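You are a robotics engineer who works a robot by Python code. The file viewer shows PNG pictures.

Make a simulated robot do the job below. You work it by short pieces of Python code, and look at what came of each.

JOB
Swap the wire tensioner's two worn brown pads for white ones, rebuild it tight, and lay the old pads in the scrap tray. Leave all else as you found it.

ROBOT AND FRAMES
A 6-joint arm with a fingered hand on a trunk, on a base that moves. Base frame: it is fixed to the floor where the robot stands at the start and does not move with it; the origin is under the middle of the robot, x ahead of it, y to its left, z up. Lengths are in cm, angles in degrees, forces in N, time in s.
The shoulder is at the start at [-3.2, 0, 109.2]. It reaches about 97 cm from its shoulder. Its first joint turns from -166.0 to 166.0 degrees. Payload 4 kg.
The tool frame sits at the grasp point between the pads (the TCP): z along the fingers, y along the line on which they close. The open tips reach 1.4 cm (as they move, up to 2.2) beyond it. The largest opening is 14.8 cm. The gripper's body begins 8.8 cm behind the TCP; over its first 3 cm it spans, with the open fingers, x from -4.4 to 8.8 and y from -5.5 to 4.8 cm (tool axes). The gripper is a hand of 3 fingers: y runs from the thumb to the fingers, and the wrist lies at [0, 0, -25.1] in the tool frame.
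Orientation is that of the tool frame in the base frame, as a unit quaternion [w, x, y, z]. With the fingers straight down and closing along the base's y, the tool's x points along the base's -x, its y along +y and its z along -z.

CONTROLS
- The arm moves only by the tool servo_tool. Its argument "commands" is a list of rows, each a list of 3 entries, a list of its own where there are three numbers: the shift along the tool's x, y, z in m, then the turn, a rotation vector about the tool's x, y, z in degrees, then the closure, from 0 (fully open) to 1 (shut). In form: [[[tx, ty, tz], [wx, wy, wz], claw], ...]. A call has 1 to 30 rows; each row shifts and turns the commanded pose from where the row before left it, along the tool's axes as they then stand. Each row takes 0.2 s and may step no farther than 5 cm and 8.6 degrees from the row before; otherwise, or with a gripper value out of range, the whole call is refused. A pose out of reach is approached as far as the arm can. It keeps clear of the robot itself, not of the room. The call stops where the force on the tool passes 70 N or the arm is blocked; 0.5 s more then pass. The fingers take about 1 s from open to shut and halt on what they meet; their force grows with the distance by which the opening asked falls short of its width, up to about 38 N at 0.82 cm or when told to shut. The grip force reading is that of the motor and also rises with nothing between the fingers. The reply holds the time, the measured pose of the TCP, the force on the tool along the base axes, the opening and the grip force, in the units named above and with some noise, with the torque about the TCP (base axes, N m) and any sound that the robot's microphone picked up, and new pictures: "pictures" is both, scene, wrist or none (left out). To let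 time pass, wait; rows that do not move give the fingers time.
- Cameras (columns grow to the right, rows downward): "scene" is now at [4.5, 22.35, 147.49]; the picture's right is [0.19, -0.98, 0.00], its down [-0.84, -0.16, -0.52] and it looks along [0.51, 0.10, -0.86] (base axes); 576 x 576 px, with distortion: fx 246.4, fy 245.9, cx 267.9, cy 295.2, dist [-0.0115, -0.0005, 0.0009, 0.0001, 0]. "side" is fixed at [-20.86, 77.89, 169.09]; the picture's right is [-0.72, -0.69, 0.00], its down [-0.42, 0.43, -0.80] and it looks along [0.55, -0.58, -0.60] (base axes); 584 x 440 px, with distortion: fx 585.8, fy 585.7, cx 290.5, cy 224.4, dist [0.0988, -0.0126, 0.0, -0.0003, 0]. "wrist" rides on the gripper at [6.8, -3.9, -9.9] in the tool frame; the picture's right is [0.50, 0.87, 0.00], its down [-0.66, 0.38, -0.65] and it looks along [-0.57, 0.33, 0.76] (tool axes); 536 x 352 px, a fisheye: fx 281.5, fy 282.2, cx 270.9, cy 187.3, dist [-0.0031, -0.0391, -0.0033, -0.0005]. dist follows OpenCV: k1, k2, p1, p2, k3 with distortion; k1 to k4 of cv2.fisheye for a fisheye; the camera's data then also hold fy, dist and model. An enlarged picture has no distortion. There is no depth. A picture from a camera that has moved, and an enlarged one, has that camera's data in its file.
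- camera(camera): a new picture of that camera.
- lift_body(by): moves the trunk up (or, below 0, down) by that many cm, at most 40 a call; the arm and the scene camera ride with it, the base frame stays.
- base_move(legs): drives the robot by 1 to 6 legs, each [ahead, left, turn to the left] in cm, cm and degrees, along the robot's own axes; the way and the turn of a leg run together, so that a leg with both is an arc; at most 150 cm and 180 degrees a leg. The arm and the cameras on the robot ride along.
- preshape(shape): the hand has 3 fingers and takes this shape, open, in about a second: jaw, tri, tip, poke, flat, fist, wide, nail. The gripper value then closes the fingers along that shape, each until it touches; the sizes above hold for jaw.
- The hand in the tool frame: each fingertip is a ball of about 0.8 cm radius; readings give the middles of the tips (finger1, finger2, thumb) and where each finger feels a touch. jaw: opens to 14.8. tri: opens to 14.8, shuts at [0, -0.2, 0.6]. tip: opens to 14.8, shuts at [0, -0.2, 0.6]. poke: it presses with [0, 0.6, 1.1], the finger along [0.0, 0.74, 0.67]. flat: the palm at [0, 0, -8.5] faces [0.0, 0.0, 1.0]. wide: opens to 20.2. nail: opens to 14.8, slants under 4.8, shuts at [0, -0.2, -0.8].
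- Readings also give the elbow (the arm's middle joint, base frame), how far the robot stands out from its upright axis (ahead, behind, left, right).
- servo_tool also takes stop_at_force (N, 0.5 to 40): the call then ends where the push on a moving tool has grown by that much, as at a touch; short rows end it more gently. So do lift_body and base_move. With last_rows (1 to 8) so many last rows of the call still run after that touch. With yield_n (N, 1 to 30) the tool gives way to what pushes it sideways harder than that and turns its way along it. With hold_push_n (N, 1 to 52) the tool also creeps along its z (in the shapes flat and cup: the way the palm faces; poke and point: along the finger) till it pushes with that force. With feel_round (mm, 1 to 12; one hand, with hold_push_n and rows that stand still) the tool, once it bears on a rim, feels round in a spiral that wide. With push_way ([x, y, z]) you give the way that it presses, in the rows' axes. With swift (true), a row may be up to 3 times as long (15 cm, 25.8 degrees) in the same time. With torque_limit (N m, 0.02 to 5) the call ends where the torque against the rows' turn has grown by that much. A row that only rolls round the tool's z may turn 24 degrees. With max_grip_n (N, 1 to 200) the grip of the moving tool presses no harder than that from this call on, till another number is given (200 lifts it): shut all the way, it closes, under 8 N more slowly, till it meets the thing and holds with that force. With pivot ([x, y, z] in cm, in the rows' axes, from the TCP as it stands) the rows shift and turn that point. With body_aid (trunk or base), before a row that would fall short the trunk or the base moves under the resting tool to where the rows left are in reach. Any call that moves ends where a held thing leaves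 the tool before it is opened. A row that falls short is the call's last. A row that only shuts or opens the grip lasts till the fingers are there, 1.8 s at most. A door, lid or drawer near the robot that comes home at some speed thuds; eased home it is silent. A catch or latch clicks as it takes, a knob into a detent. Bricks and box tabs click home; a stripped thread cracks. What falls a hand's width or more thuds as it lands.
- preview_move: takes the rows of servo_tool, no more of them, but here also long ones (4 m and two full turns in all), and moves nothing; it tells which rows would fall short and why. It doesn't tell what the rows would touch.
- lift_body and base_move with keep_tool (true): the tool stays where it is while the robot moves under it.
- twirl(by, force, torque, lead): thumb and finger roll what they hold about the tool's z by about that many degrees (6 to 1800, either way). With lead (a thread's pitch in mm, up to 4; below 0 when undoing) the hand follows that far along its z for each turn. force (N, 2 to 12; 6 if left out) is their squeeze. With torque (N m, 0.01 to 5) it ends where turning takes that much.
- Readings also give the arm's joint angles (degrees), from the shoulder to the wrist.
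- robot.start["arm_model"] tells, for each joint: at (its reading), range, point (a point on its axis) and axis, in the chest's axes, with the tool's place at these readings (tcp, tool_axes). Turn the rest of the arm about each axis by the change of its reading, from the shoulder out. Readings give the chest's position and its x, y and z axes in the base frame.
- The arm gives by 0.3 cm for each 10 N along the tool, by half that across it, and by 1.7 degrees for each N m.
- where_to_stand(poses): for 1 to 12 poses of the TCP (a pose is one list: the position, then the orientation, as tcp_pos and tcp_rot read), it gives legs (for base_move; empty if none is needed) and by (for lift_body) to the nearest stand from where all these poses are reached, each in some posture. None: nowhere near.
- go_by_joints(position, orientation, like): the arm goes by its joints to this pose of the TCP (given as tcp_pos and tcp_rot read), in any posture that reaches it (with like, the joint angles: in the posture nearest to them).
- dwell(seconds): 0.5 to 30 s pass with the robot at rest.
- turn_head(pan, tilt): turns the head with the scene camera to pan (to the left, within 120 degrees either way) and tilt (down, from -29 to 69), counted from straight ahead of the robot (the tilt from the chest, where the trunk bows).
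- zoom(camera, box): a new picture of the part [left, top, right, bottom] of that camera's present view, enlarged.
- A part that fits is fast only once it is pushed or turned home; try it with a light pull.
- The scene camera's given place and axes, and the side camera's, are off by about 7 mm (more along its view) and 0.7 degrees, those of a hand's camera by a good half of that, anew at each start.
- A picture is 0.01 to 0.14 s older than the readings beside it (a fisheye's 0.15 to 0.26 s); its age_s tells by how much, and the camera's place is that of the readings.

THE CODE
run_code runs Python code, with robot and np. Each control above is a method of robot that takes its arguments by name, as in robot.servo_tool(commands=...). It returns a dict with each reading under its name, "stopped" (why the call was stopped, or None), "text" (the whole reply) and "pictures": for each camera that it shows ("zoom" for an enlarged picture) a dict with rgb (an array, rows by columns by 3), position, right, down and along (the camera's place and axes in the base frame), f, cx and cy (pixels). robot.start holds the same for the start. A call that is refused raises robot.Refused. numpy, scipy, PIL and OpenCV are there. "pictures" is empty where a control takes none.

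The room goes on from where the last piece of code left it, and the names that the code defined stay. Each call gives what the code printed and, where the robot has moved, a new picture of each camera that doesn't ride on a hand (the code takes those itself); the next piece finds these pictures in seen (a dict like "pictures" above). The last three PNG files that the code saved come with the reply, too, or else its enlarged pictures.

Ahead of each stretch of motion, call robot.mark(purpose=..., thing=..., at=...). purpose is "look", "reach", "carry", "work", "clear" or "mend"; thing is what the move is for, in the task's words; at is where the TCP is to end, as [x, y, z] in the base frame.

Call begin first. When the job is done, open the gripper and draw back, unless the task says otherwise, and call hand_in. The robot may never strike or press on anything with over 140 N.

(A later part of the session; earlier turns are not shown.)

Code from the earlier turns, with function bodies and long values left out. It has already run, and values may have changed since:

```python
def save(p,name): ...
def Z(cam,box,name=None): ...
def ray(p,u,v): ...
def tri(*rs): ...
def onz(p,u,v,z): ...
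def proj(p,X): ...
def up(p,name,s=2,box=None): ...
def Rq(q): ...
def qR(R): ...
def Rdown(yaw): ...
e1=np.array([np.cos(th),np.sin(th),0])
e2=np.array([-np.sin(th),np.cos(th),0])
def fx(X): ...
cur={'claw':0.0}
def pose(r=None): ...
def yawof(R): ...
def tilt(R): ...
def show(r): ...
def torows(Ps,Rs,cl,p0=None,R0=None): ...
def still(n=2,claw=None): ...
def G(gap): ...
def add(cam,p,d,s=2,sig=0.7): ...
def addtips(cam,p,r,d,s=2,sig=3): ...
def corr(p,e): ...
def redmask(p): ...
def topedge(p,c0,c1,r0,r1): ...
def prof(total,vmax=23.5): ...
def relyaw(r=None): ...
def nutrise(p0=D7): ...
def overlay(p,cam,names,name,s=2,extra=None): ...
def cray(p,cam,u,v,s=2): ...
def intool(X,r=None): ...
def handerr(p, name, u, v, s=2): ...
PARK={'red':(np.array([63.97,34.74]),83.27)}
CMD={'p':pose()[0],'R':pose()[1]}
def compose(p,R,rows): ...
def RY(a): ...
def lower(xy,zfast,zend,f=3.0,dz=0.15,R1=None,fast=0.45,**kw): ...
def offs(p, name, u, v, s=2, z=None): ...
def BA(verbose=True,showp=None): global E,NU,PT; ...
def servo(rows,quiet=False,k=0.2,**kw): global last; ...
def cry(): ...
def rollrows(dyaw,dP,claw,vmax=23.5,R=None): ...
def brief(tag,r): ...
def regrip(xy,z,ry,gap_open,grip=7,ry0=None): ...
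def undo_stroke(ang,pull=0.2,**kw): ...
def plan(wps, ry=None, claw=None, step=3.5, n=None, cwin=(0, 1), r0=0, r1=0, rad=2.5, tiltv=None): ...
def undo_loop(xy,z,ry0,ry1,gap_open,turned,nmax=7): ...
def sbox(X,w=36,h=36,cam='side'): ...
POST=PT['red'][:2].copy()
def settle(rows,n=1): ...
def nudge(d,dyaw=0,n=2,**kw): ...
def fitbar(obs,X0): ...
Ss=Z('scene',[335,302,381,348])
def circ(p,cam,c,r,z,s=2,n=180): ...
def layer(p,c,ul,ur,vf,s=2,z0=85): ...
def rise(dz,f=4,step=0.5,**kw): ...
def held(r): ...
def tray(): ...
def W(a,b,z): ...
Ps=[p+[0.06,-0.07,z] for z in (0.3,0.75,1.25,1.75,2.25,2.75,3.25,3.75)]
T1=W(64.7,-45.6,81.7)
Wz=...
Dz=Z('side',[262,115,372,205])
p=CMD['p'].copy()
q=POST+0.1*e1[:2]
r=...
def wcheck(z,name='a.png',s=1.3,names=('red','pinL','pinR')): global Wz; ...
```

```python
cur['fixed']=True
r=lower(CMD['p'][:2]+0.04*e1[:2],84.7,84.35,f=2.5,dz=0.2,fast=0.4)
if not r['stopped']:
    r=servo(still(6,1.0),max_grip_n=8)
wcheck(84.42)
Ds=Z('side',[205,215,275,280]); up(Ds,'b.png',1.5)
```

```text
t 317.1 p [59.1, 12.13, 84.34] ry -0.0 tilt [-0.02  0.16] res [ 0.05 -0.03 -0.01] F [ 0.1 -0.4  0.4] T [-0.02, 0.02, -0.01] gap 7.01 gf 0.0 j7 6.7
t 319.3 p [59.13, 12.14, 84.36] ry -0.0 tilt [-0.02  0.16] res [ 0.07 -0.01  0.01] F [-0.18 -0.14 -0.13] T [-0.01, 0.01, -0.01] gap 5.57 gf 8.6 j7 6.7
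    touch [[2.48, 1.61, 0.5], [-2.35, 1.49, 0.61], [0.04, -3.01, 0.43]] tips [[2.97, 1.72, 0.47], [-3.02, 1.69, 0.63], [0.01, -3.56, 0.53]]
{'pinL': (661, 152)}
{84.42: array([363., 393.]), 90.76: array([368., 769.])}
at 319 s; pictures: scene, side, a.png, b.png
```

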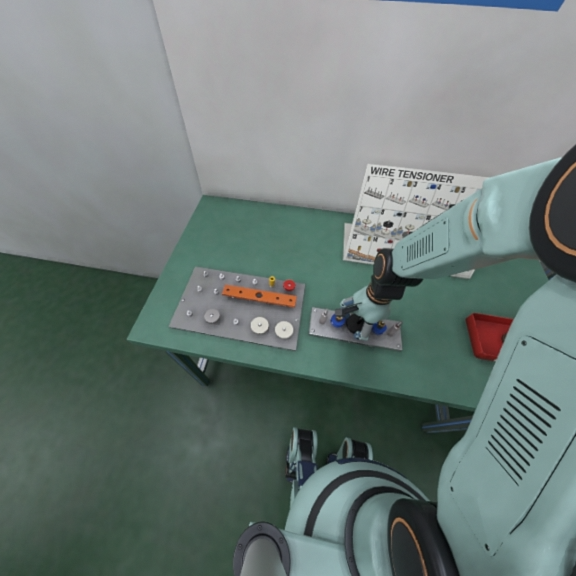

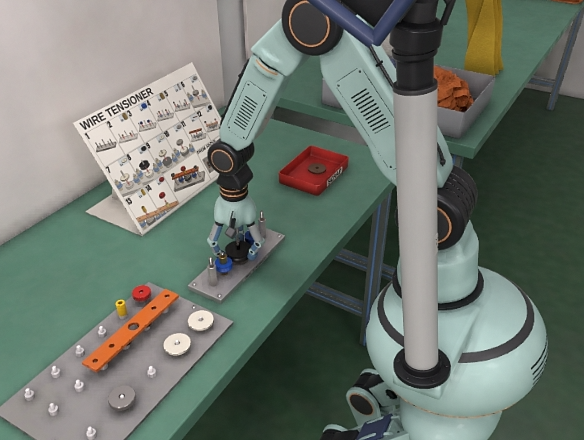

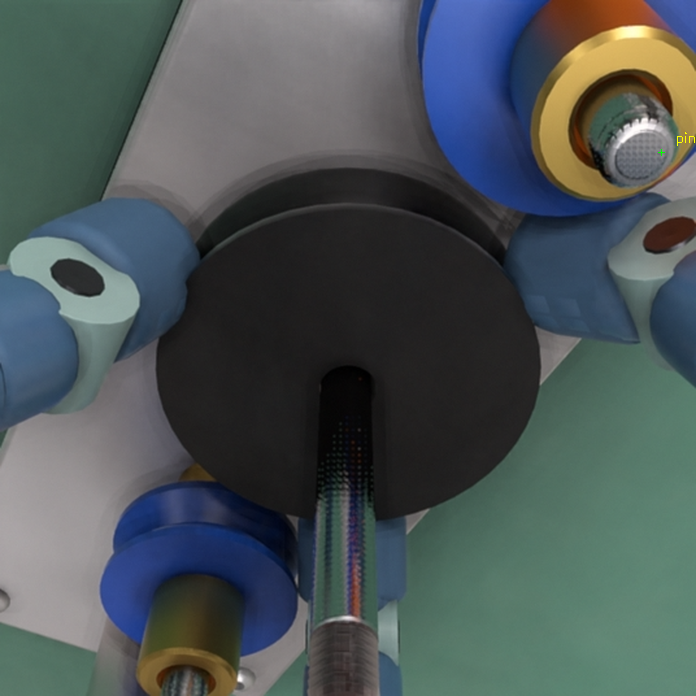

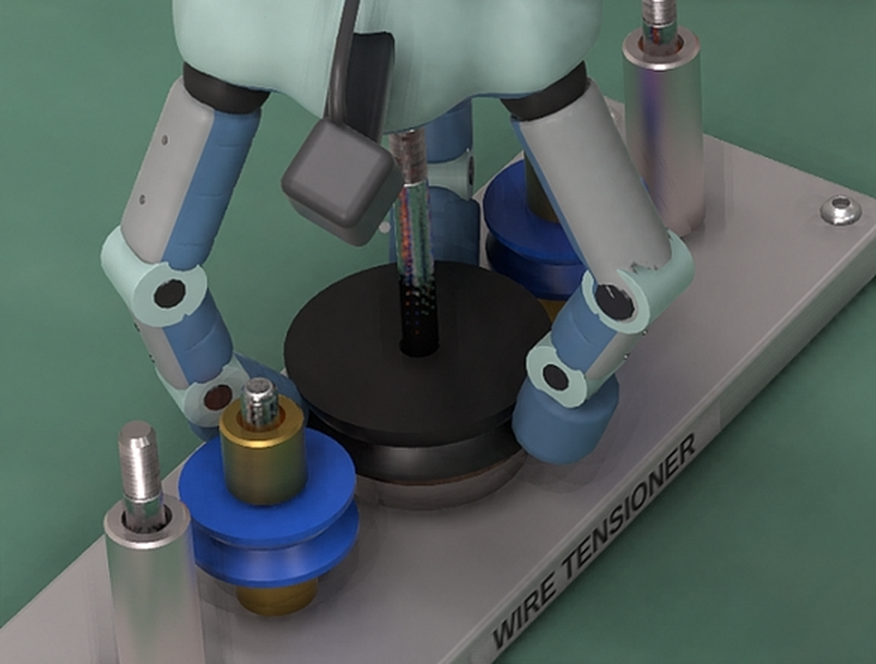

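```python
C3=PT['C3'].copy()
robot.mark(purpose='carry',thing='black pulley',at=[C3[0],C3[1],83.3])
CMD['p'][:2]+=0  
r=rise(8.2,f=4)
if not r['stopped'] and held(r):
    cur['fixed']=False; p=CMD['p'].copy()
    r=servo(settle(plan([p+[0,0,1.3],[53.5,26,93.3],[C3[0],C3[1],89.5],[C3[0],C3[1],86.0]],ry=0,rad=3,step=3.3)),k=0.4)
    Wz=Z('wrist',[170,20,370,240]); overlay(Wz,'wrist',['C3','C4','C2','B4','B3'],'a.png',1.3)
    p,R=pose(); ex={'t0':p,'tp':p+R.apply([0,0,p[2]-83.0])}
    Dz=Z('side',sbox(C3+[0,0,1.5],66,50)); overlay(Dz,'side',['C3'],'b.png',1.3,ex)
    print({k:(proj(corr(Wz,E['wrist']),v)*1.3).round() for k,v in ex.items()})
```

```text
t 323.4 p [58.95, 12.1, 92.63] ry -0.0 tilt [-0.02  0.16] res [-0.11 -0.05  0.08] F [0.2 0.2 0.3] T [-0.02, -0.02, 0.0] gap 5.56 gf 8.2 j7 6.3
    touch [[2.53, 1.61, 0.48], [-2.44, 1.5, 0.57], [-0.01, -3.05, 0.45]] tips [[2.97, 1.72, 0.47], [-3.02, 1.69, 0.63], [0.01, -3.56, 0.53]]
t 327.3 p [46.55, 44.76, 86.06] ry -0.0 tilt [-0.02  0.16] res [ 0.02 -0.03  0.06] F [-1.   0.5 -0.7] T [0.02, 0.04, -0.01] gap 5.54 gf 8.1 j7 54.2
    touch [[2.49, 1.58, 0.48], [-2.54, 1.51, 0.56], [-0.01, -2.95, 0.46]] tips [[2.97, 1.72, 0.47], [-3.02, 1.69, 0.63], [0.01, -3.56, 0.53]]
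{'C3': (346, 408), 'C4': (576, 56), 'C2': (211, 616), 'B3': (595, 624)}
{'C3': (400, 357), 't0': (373, 229), 'tp': (400, 356)}
{'t0': array([344., 498.]), 'tp': array([346., 409.])}
at 327 s; pictures: scene, side, a.png, b.png
```

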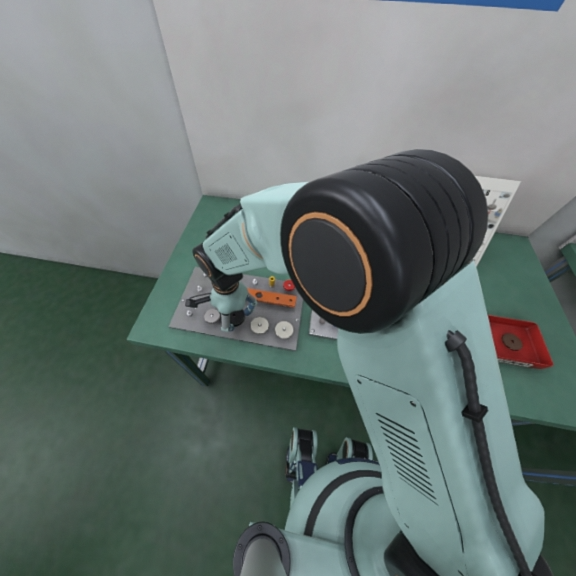

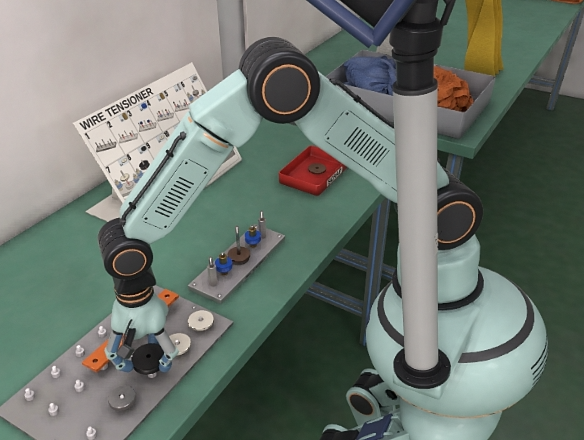

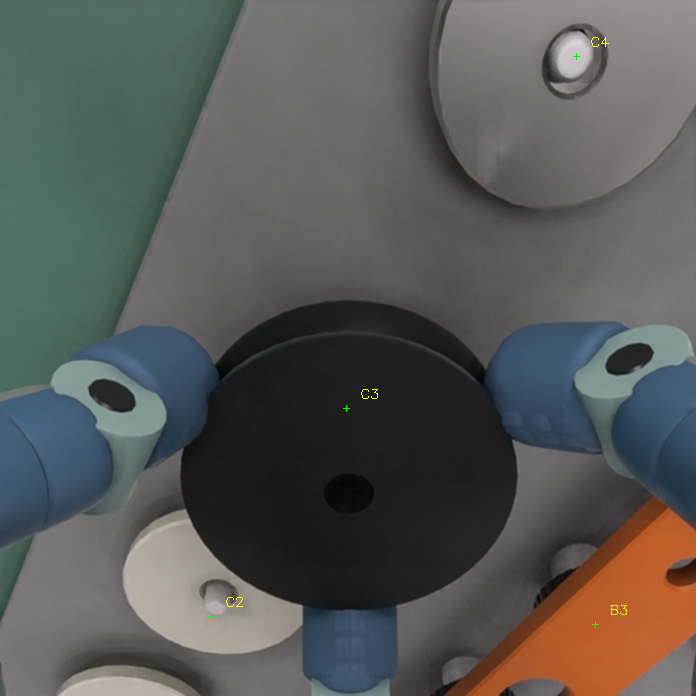

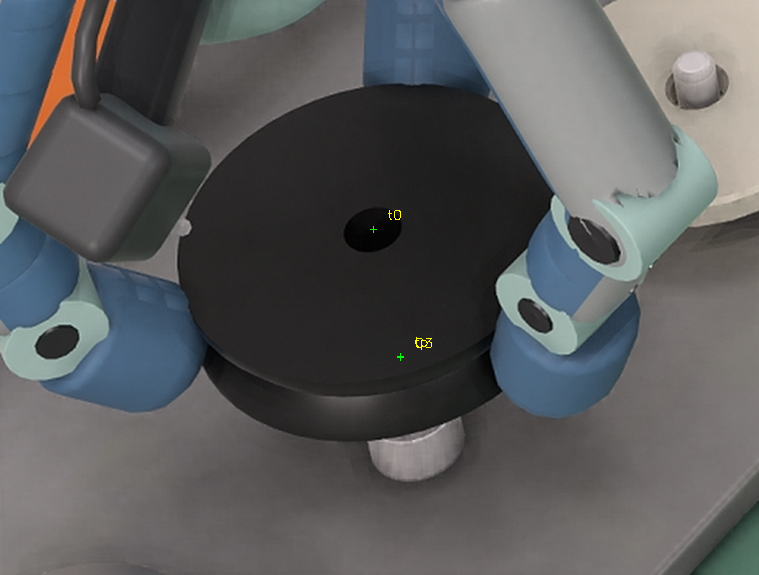

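```python
r=lower(CMD['p'][:2],84.8,82.9,dz=0.17)
if r['stopped'] and r['tcp_pos'][2]<83.6:
    PARK['pulley']=(CMD['p'][:2].copy(),r['tcp_pos'][2])
    robot.mark(purpose='clear',thing='black pulley',at=[C3[0],C3[1],87])
    r=servo(still(1,G(6.9)),k=0.3)
    robot.mark(purpose='reach',thing='lower brown pad',at=[POST[0],POST[1],83.4])
    p=CMD['p'].copy(); q=POST+0.05*e1[:2]
    r=servo(settle(plan([[p[0],p[1],89],[54,25,93.4],[q[0],q[1],93.6],[q[0],q[1],86.3]],ry=0,claw=G(6.2),rad=2.6,cwin=(0.3,0.7))),k=0.4)
    wcheck(82.95)
    Ds=Z('side',[212,222,268,278]); up(Ds,'b.png',1.6)
```

```text
t 330.8 p [46.55, 44.83, 83.15] ry -0.0 tilt [-0.02  0.16] res [ 0.01  0.05 -0.  ] F [ 0.2  0.1 -1. ] T [0.04, 0.02, -0.01] gap 5.59 gf 8.2 j7 54.7
    touch [[2.45, 1.6, 0.52], [-2.5, 1.47, 0.63], [0.01, -2.86, 0.48]] tips [[3.03, 1.72, 0.48], [-3.02, 1.69, 0.63], [0.01, -3.56, 0.53]]
    STOP stopped in row 15: the force on the tool changed by as much as was ask
t 331.8 p [46.55, 44.83, 83.16] ry -0.0 tilt [-0.02  0.16] res [0.01 0.05 0.01] F [0.03 0.26 0.11] T [0.0, -0.02, -0.02] gap 6.92 gf 0.0 j7 54.7
t 336.3 p [59.15, 12.25, 86.34] ry 0.1 tilt [-0.07 -0.09] res [0.09 0.1  0.04] F [-0.2  0.3 -0.2] T [0.01, 0.02, -0.01] gap 6.28 gf 0.0 j7 7.0
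{'red': (347, 612), 'pinL': (597, 92), 'pinR': (198, 629)}
{82.95: array([358., 282.]), 90.76: array([362., 612.])}
at 336 s; pictures: scene, side, a.png, b.png
```

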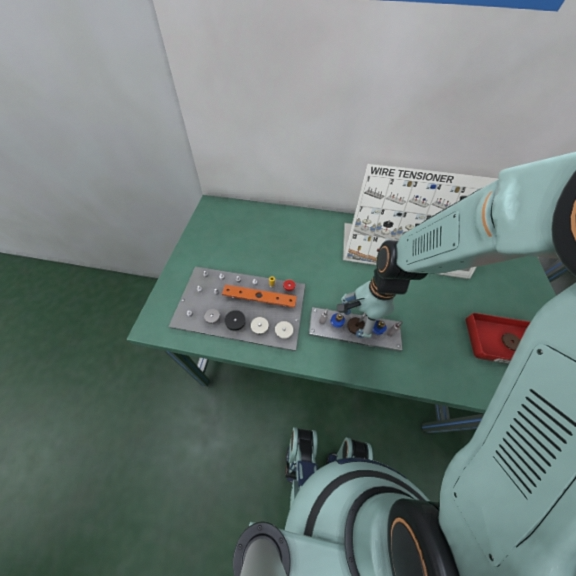

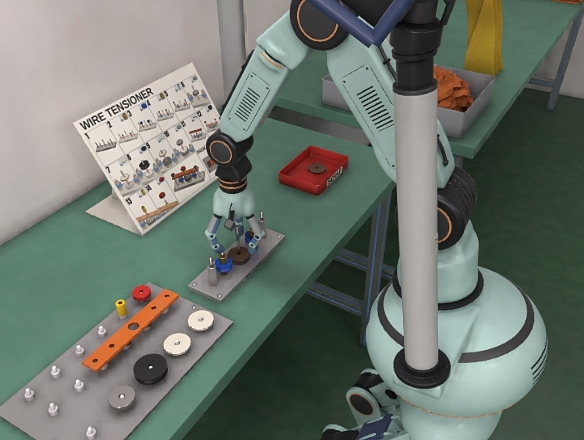

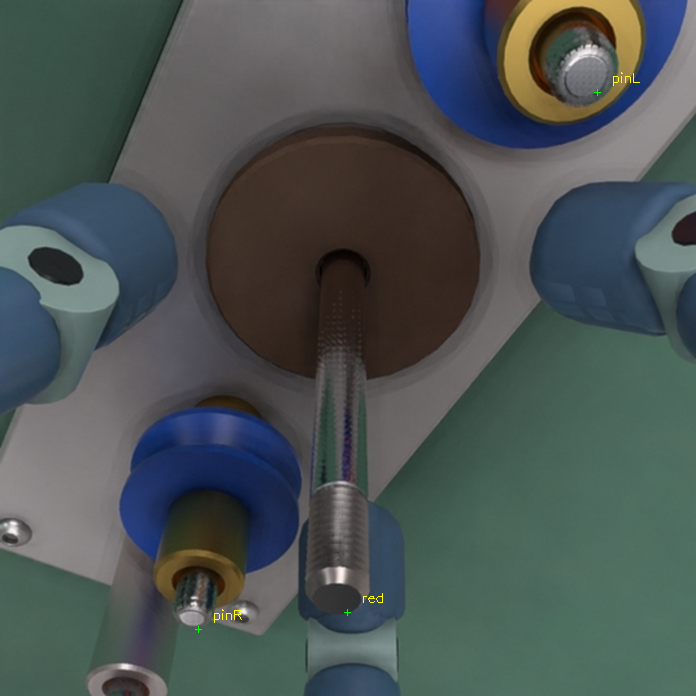

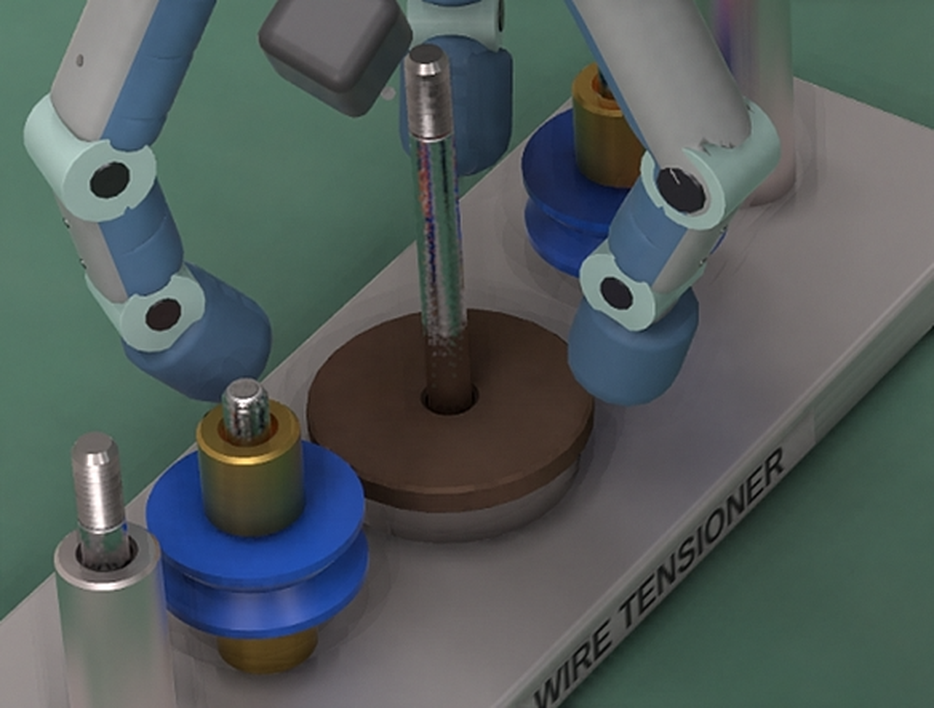

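```python
cur['fixed']=True
r=lower(CMD['p'][:2]+[-0.15,0.0],83.9,83.33,f=2.5,dz=0.2,fast=0.45)
if not r['stopped']:
    r=servo(still(6,1.0),max_grip_n=6)
wcheck(82.95)
Ds=Z('side',[205,215,275,280]); up(Ds,'b.png',1.5)
```

```text
t 338.5 p [58.97, 12.1, 83.29] ry 0.1 tilt [-0.07 -0.09] res [ 0.02 -0.09 -0.04] F [ 0.3 -0.3  0.1] T [-0.01, 0.02, -0.02] gap 6.28 gf 0.0 j7 7.3
t 340.7 p [58.94, 12.1, 83.3] ry 0.1 tilt [-0.07 -0.09] res [-0.01 -0.07 -0.02] F [-0.37 -0.21  0.02] T [0.0, 0.01, 0.0] gap 4.63 gf 6.1 j7 7.3
    touch [[2.05, 1.32, 0.54], [-2.16, 1.36, 0.52], [-0.01, -2.42, 0.6]] tips [[2.71, 1.48, 0.44], [-2.85, 1.61, 0.5], [0.0, -2.94, 0.65]]
{'pinL': (681, 219)}
{82.95: array([349., 379.]), 90.76: array([348., 870.])}
at 341 s; pictures: scene, side, a.png, b.png
```

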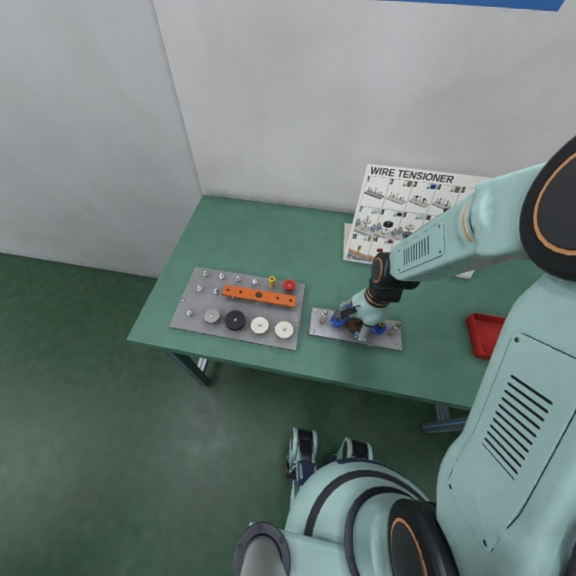

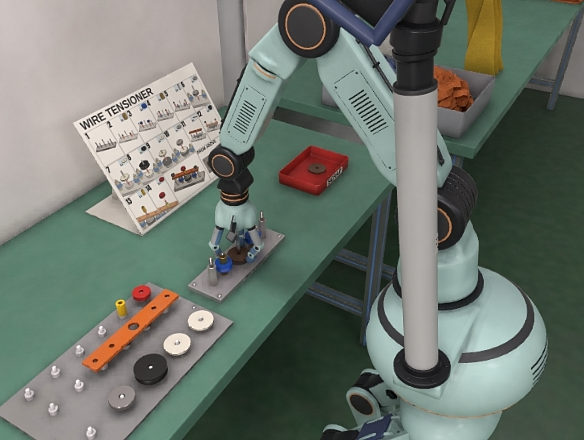

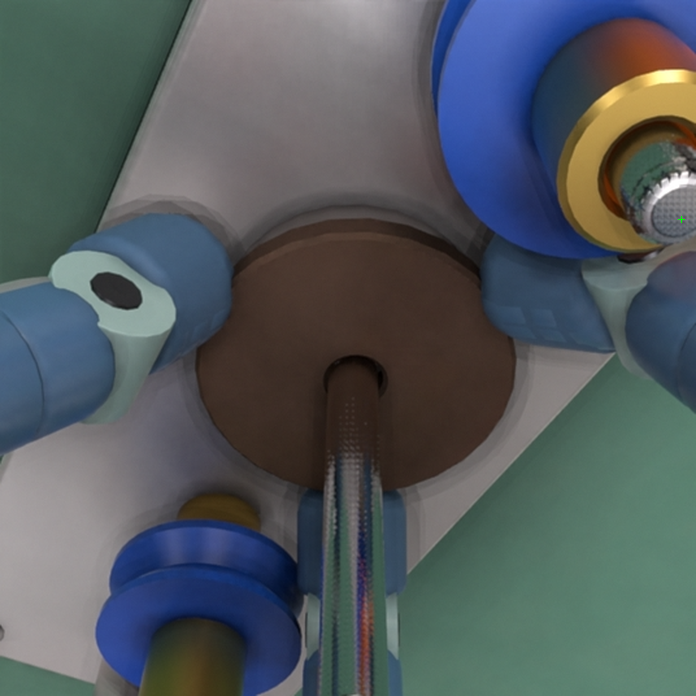

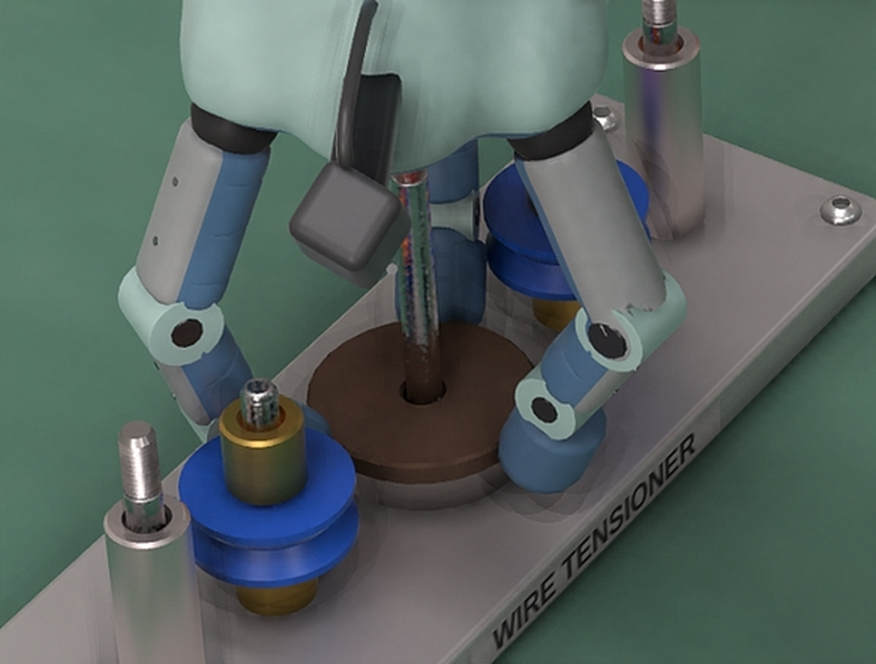

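```python
T2=W(63.3,-39.8,81.9)
robot.mark(purpose='carry',thing='lower brown pad',at=list(T2))
r=rise(8.8,f=3)
if not r['stopped'] and held(r):
    cur['fixed']=False; p=CMD['p'].copy()
    r=servo(settle(plan([p+[0,0,1.3],W(61.5,-17,93),np.r_[T2[:2],90],np.r_[T2[:2],85.2]],ry=-45,rad=3,step=3.3,r0=3,r1=2)),k=0.4)
    if held(r):
        r=lower(CMD['p'][:2],82.5,81.5,f=2.5,dz=0.16)
Dz=Z('side',[262,115,372,205]); up(Dz,'b.png',1.5)
Wz=Z('wrist',[90,0,450,330]); up(Wz,'a.png',1.2)
```

```text
t 345.0 p [58.89, 12.16, 92.17] ry 0.1 tilt [ 0.09 -0.07] res [-0.06 -0.01  0.05] F [-1.3 -0.3 -0.2] T [-0.02, -0.02, 0.03] gap 4.63 gf 6.2 j7 6.8
    touch [[2.21, 1.41, 0.46], [-2.28, 1.54, 0.46], [0.03, -2.31, 0.64]] tips [[2.79, 1.5, 0.54], [-2.71, 1.7, 0.44], [-0.06, -2.9, 0.57]]
t 349.5 p [70.42, -24.84, 85.45] ry -45.0 tilt [ 0.21 -0.15] res [-0.08  0.07  0.25] F [-0.4  0.2  0. ] T [0.0, -0.01, 0.0] gap 4.58 gf 5.2 j7 1.1
    touch [[2.13, 1.46, 0.47], [-2.25, 1.43, 0.58], [-0.01, -2.26, 0.62]] tips [[2.58, 1.58, 0.45], [-2.85, 1.6, 0.53], [-0.06, -2.9, 0.57]]
t 352.9 p [70.57, -25.03, 81.8] ry -45.0 tilt [ 0.16 -0.05] res [ 0.1  -0.15 -0.  ] F [0.  0.5 0. ] T [-0.01, 0.01, 0.01] gap 4.58 gf 5.7 j7 0.8
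    touch [[2.25, 1.39, 0.5], [-2.19, 1.48, 0.46], [0.07, -2.51, 0.76]] tips [[2.64, 1.61, 0.52], [-2.7, 1.65, 0.57], [-0.06, -2.9, 0.57]]
    STOP stopped in row 14: the force on the tool changed by as much as was ask
at 353 s; pictures: scene, side, b.png, a.png
```

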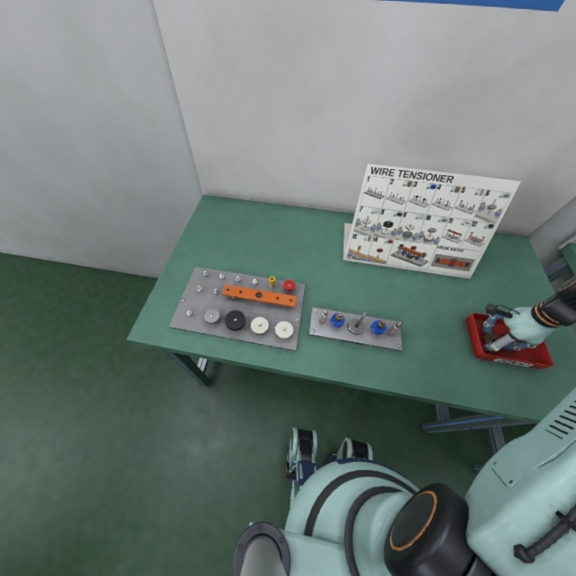

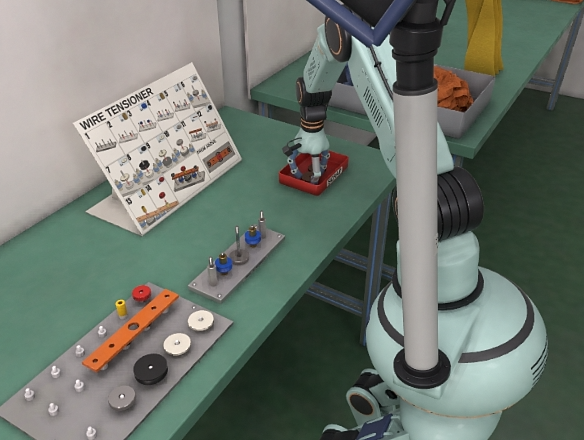

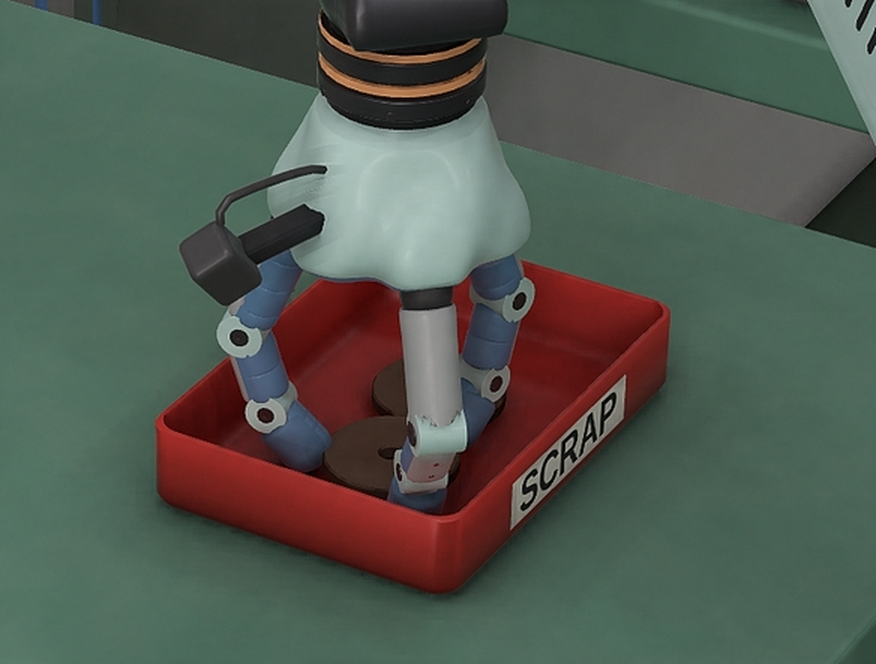

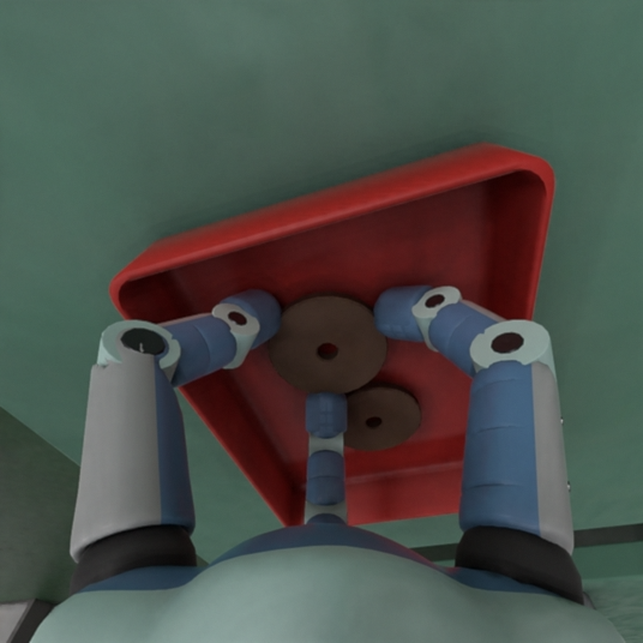

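```python
robot.mark(purpose='clear',thing='lower brown pad',at=[T2[0],T2[1],88])
r=servo([[[0,0,-0.001],[0,0,0],G(5.7)]]+still(1,G(5.7)),k=0.3)
C1=PT['C1'].copy(); C2=PT['C2'].copy()
robot.mark(purpose='reach',thing='first white pad',at=[C1[0],C1[1],82.68])
p=CMD['p'].copy()
r=servo(settle(plan([[p[0],p[1],89.5],W(59.5,-15,93.8),W(56,13,93.8),[C1[0],C1[1],90],[C1[0],C1[1],84.4]],ry=0,claw=G(6.2),rad=3,cwin=(0.3,0.7),r0=5,r1=4,step=4.6)),k=0.4)
Wz=Z('wrist',[170,60,370,260]); overlay(Wz,'wrist',['C1','C2','B1'],'a.png',1.3)
p,R=pose(); print({zz:(proj(corr(Wz,E['wrist']),p+R.apply([0,0,p[2]-zz]))*1.3).round() for zz in (82.4,83.0)})
Dz=Z('side',[262,115,372,205]); up(Dz,'b.png',1.2)
Ds=Z('side',[212,222,268,278]); up(Ds,'c.png',1.2)
```

```text
t 354.2 p [70.57, -25.03, 81.81] ry -45.0 tilt [ 0.21 -0.15] res [ 0.1  -0.15 -0.09] F [-0.1  0.2  0.9] T [0.03, 0.01, 0.02] gap 5.45 gf 0.1 j7 0.8
t 359.3 p [49.64, 30.74, 84.55] ry -0.1 tilt [-0.16 -0.02] res [-0.06 -0.01  0.15] F [-0.4  0.7  0.5] T [0.01, -0.02, 0.02] gap 6.15 gf 0.1 j7 42.4
{'C1': (352, 340)}
{82.4: array([349., 319.]), 83.0: array([349., 338.])}
at 359 s; pictures: scene, side, a.png, b.png, c.png
```

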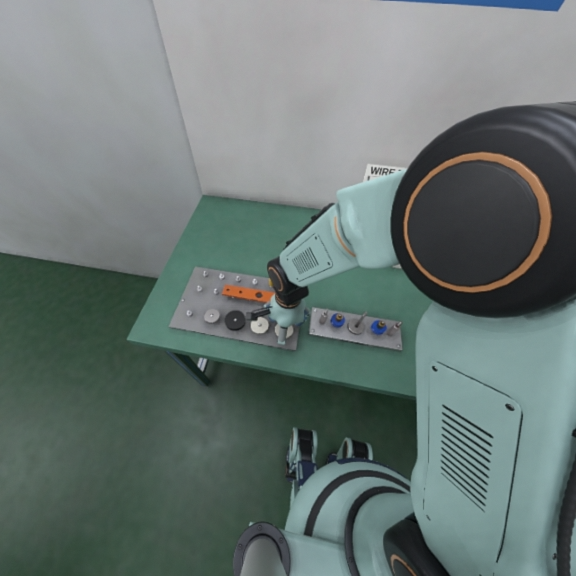

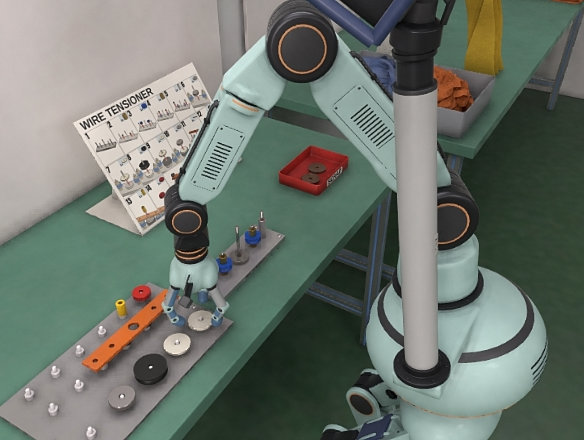

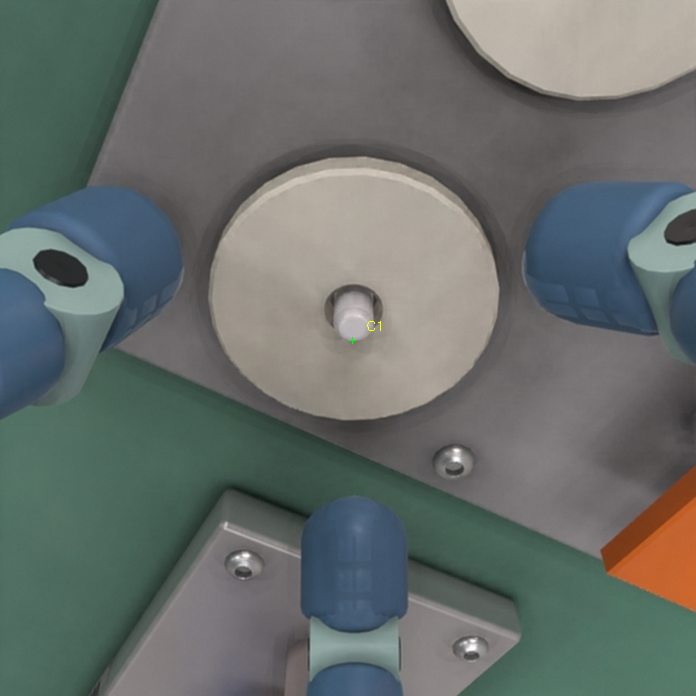

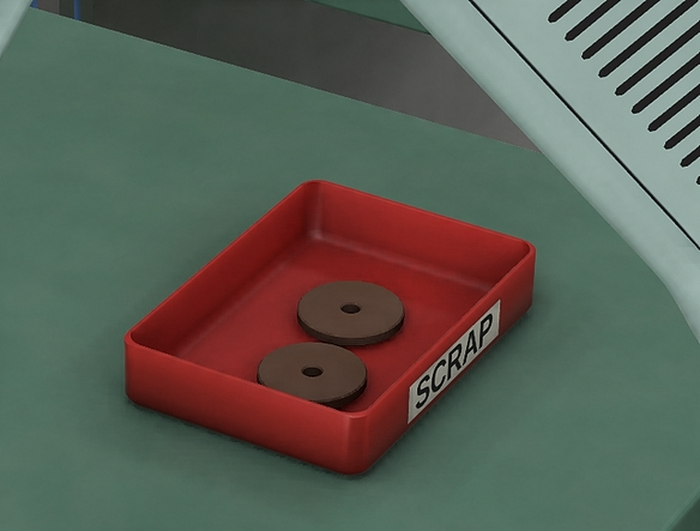

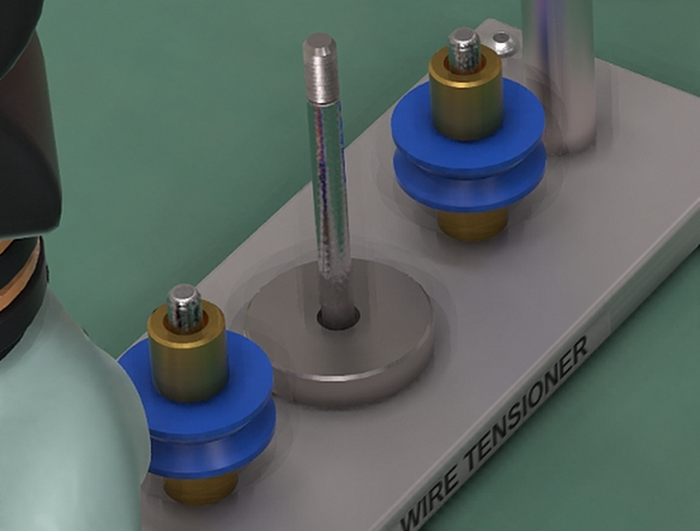

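```python
cur['fixed']=True
r=servo(plan([np.r_[CMD['p'][:2]+[-0.03,0.04],82.66]],ry=0,n=4)+still(6,1.0),max_grip_n=6)
def topost(zh,ry=0,via=None,r0=0):
    p=CMD['p'].copy(); cur['fixed']=False
    wps=[[p[0],p[1],90.5]]+(via or [])+[[POST[0],POST[1],zh+2.0],[POST[0],POST[1],zh]]
    return servo(settle(plan(wps,ry=ry,rad=2.2,step=3.0,r0=r0,r1=2)),k=0.4)
def postviews(zt):
    global Wz,Ds,Ss
    Wz=Z('wrist',[190,70,350,230]); overlay(Wz,'wrist',['red','pinL','pinR'],'a.png',1.3)
    p,R=pose(); ex={'top':p+R.apply([0,0,zt])}
    Ds=Z('side',[205,195,270,255]); overlay(Ds,'side',['red'],'b.png',1.4,ex)
    Ss=Z('scene',[345,290,395,340]); overlay(Ss,'scene',['red'],'c.png',1.3,ex)
    print('wrist axis',(proj(corr(Wz,E['wrist']),ex['top'])*1.3).round())
if held(r) and np.linalg.norm(r['mean force'])<2.5:
    robot.mark(purpose='carry',thing='first white pad',at=[POST[0],POST[1],83.3])
    r=topost(92.6,via=[W(56.5,15,94.4)])
    postviews(0.33)
```

```text
t 362.1 p [49.7, 30.84, 82.76] ry -0.1 tilt [-0.09  0.07] res [0.05 0.05 0.1 ] F [-0.66 -0.5  -0.32] T [0.02, -0.01, 0.04] gap 4.63 gf 6.1 j7 43.1
    touch [[2.08, 1.32, 0.55], [-2.28, 1.41, 0.44], [-0.03, -2.4, 0.58]] tips [[2.61, 1.49, 0.58], [-2.83, 1.64, 0.55], [-0.01, -2.94, 0.57]]
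t 365.6 p [59.18, 12.21, 92.56] ry -0.1 tilt [-0.16 -0.02] res [ 0.17  0.07 -0.04] F [-0.4 -0.7 -0.2] T [-0.02, 0.01, 0.0] gap 4.61 gf 6.5 j7 6.6
    touch [[2.09, 1.3, 0.63], [-2.26, 1.5, 0.61], [0.02, -2.43, 0.57]] tips [[2.61, 1.49, 0.58], [-2.83, 1.64, 0.55], [-0.01, -2.94, 0.57]]
{'red': (346, 347), 'pinR': (198, 470)}
{'red': (401, 324), 'top': (389, 267)}
{'red': (315, 337), 'top': (341, 287)}
wrist axis [358. 413.]
at 366 s; pictures: scene, side, a.png, b.png, c.png
```

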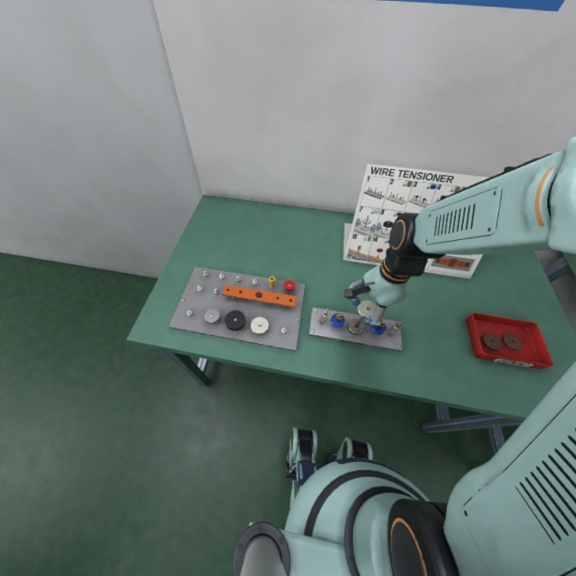

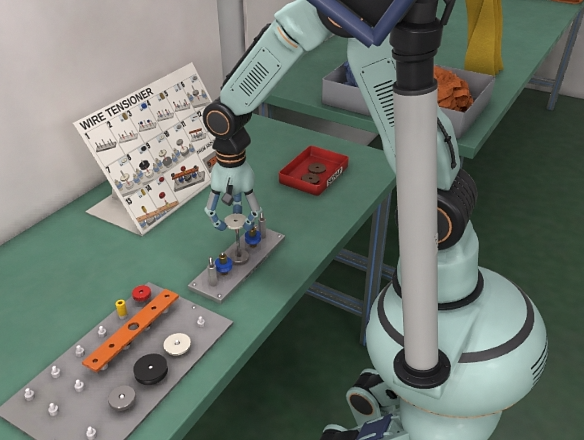

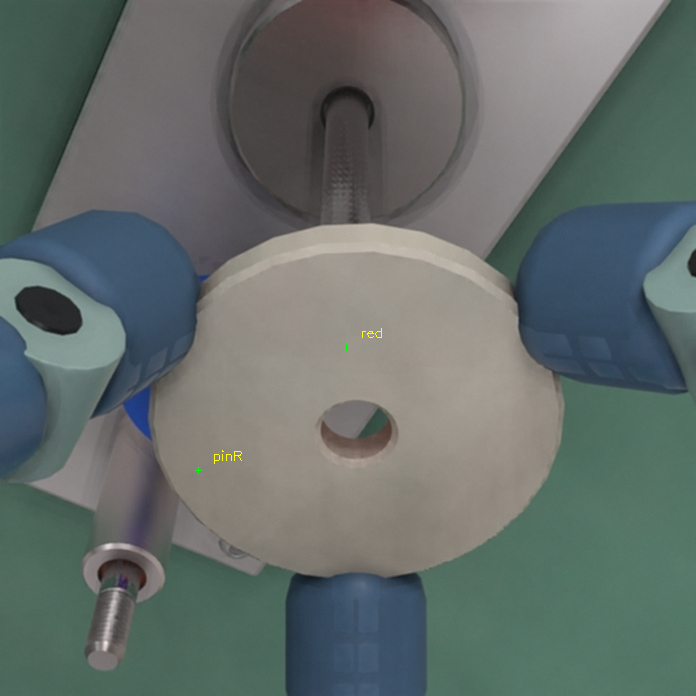

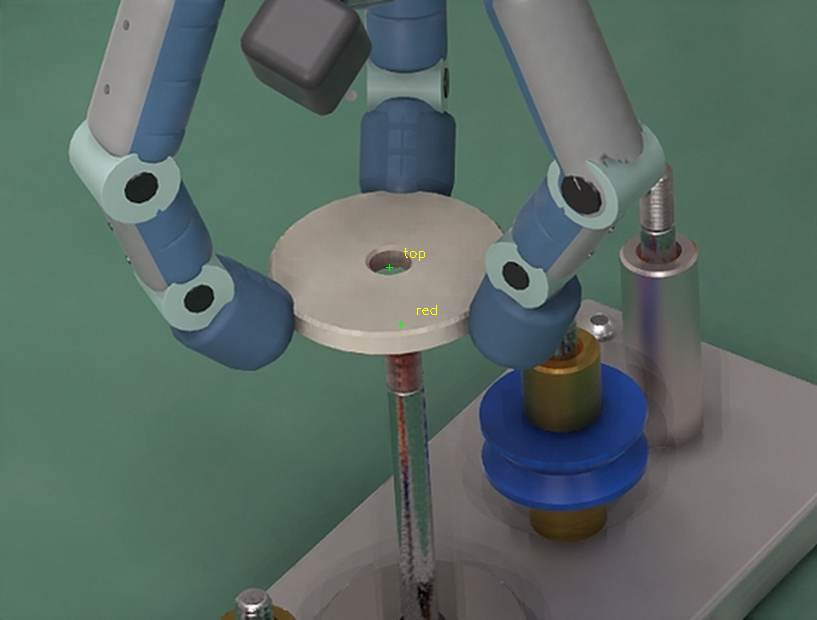

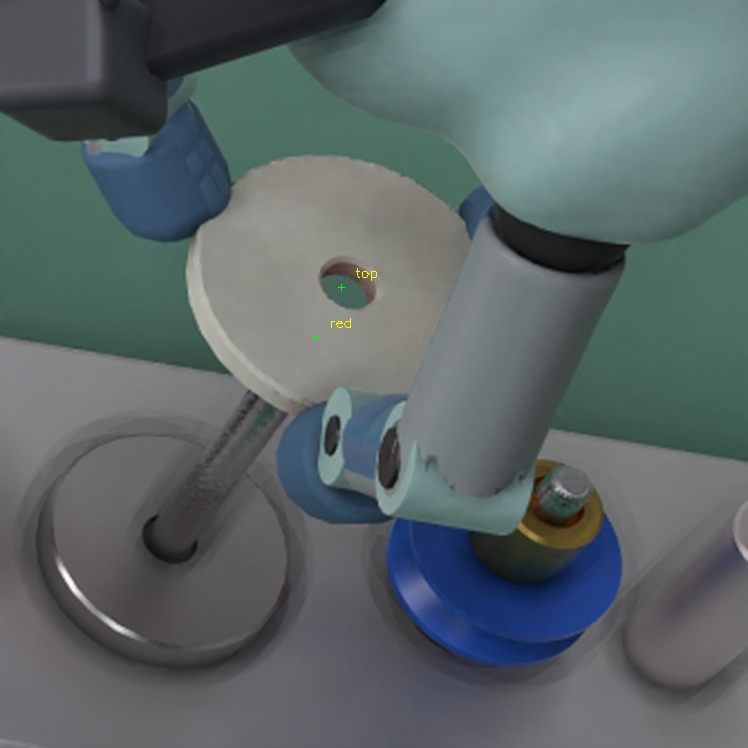

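```python
def hole(w=None,d=None,s=None,ref=None):
    rs=[]
    if d: rs.append(cray(Ds,'side',*d,1.4))
    if s: rs.append(cray(Ss,'scene',*s,1.3))
    ref=POST if ref is None else ref
    if len(rs)==2:
        X,e=tri(*rs); print('fixed cams',X.round(2),np.round(e,2),'off',(X[:2]-ref[:2]).round(2))
    if w:
        X2,e=tri(*rs,cray(Wz,'wrist',*w,1.3)); print('all',X2.round(2),np.round(e,2),'off',(X2[:2]-ref[:2]).round(2),'in tool',intool(X2))
    print('tcp off',(pose()[0][:2]-ref[:2]).round(2),'cmd off',(CMD['p'][:2]-ref[:2]).round(2))
hole((358,433),(390,262),(349,282))
print(handerr(Wz,'nutR',102,659,1.3))
```

```text
fixed cams [59.29 12.11 92.26] [0.02 0.02] off [ 0.28 -0.02]
all [59.33 12.07 92.26] [0.04 0.05 0.07] off [ 0.31 -0.06] in tool [-0.17  0.11  0.3 ]
tcp off [0.17 0.07] cmd off [0.07 0.03]
[0.027 0.051]
at 366 s; pictures: none, as the robot has not moved
```

```python
cur['fixed']=True
r=lower(CMD['p'][:2]+[-0.26,0.03],92.0,90.7,f=2.0,dz=0.17,fast=0.25)
postviews(0.33)
```

```text
t 368.1 p [58.83, 12.33, 90.81] ry -0.1 tilt [-0.16 -0.02] res [0.01 0.13 0.11] F [-0.7  0.4 -0.4] T [-0.03, 0.01, -0.04] gap 4.64 gf 5.8 j7 7.0
    touch [[2.11, 1.39, 0.61], [-2.2, 1.48, 0.48], [0.0, -2.44, 0.59]] tips [[2.73, 1.42, 0.63], [-2.77, 1.64, 0.44], [-0.01, -2.94, 0.57]]
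{'red': (359, 463), 'pinR': (199, 558)}
{'red': (401, 324), 'top': (401, 342)}
{'red': (314, 337), 'top': (296, 350)}
wrist axis [359. 432.]
at 368 s; pictures: scene, side, a.png, b.png, c.png
```

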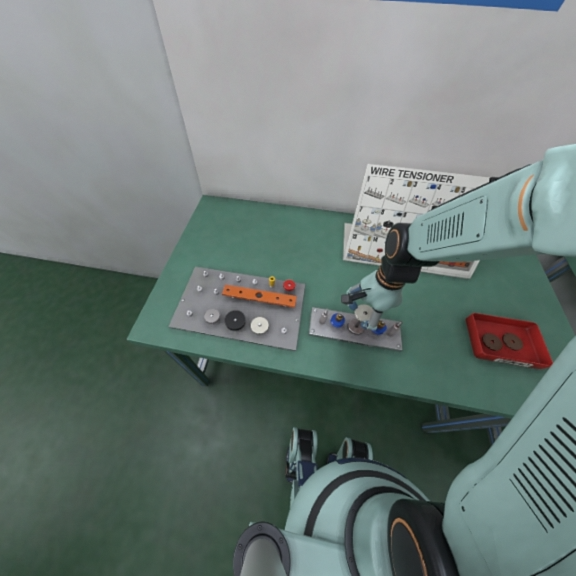

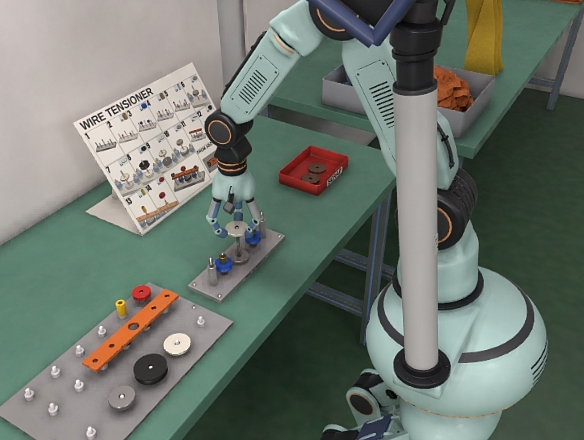

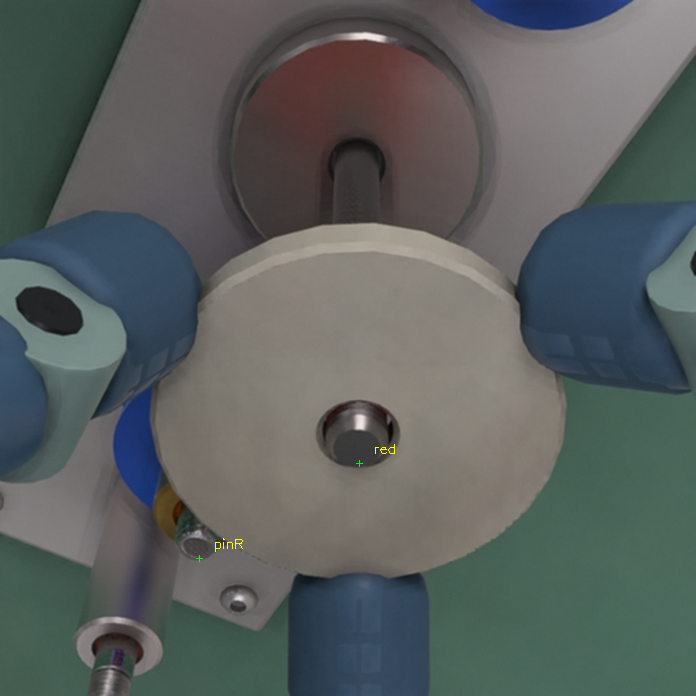

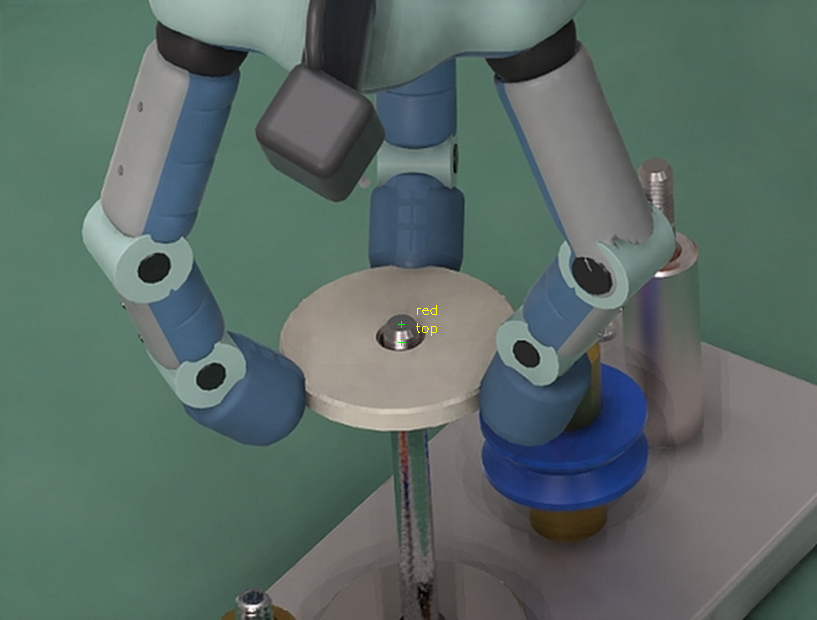

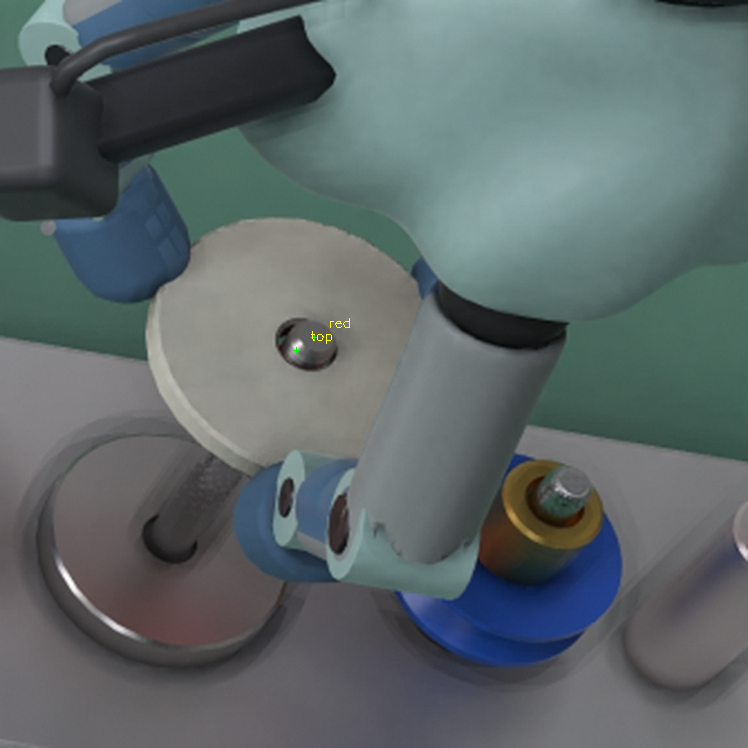

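```python
r=lower(CMD['p'][:2]+[0.04,-0.03],83.8,82.95,f=2.5,dz=0.14,fast=0.47)
wcheck(82.95)
Ds=Z('side',[205,215,275,280]); up(Ds,'b.png',1.4)
```

```text
t 373.2 p [58.7, 12.27, 83.25] ry -0.1 tilt [-0.09  0.07] res [-0.16  0.1  -0.  ] F [ 0.5 -0.3  1.2] T [0.06, 0.03, 0.05] gap 4.79 gf 5.9 j7 7.4
    touch [[2.12, 1.35, 0.48], [-2.26, 1.46, 0.52], [0.01, -2.4, 0.51]] tips [[2.61, 1.66, 0.53], [-2.77, 1.64, 0.44], [-0.03, -2.95, 0.52]]
    STOP stopped in row 22: the force on the tool changed by as much as was ask
{}
{82.95: array([355., 367.]), 90.76: array([354., 865.])}
at 373 s; pictures: scene, side, a.png, b.png
```

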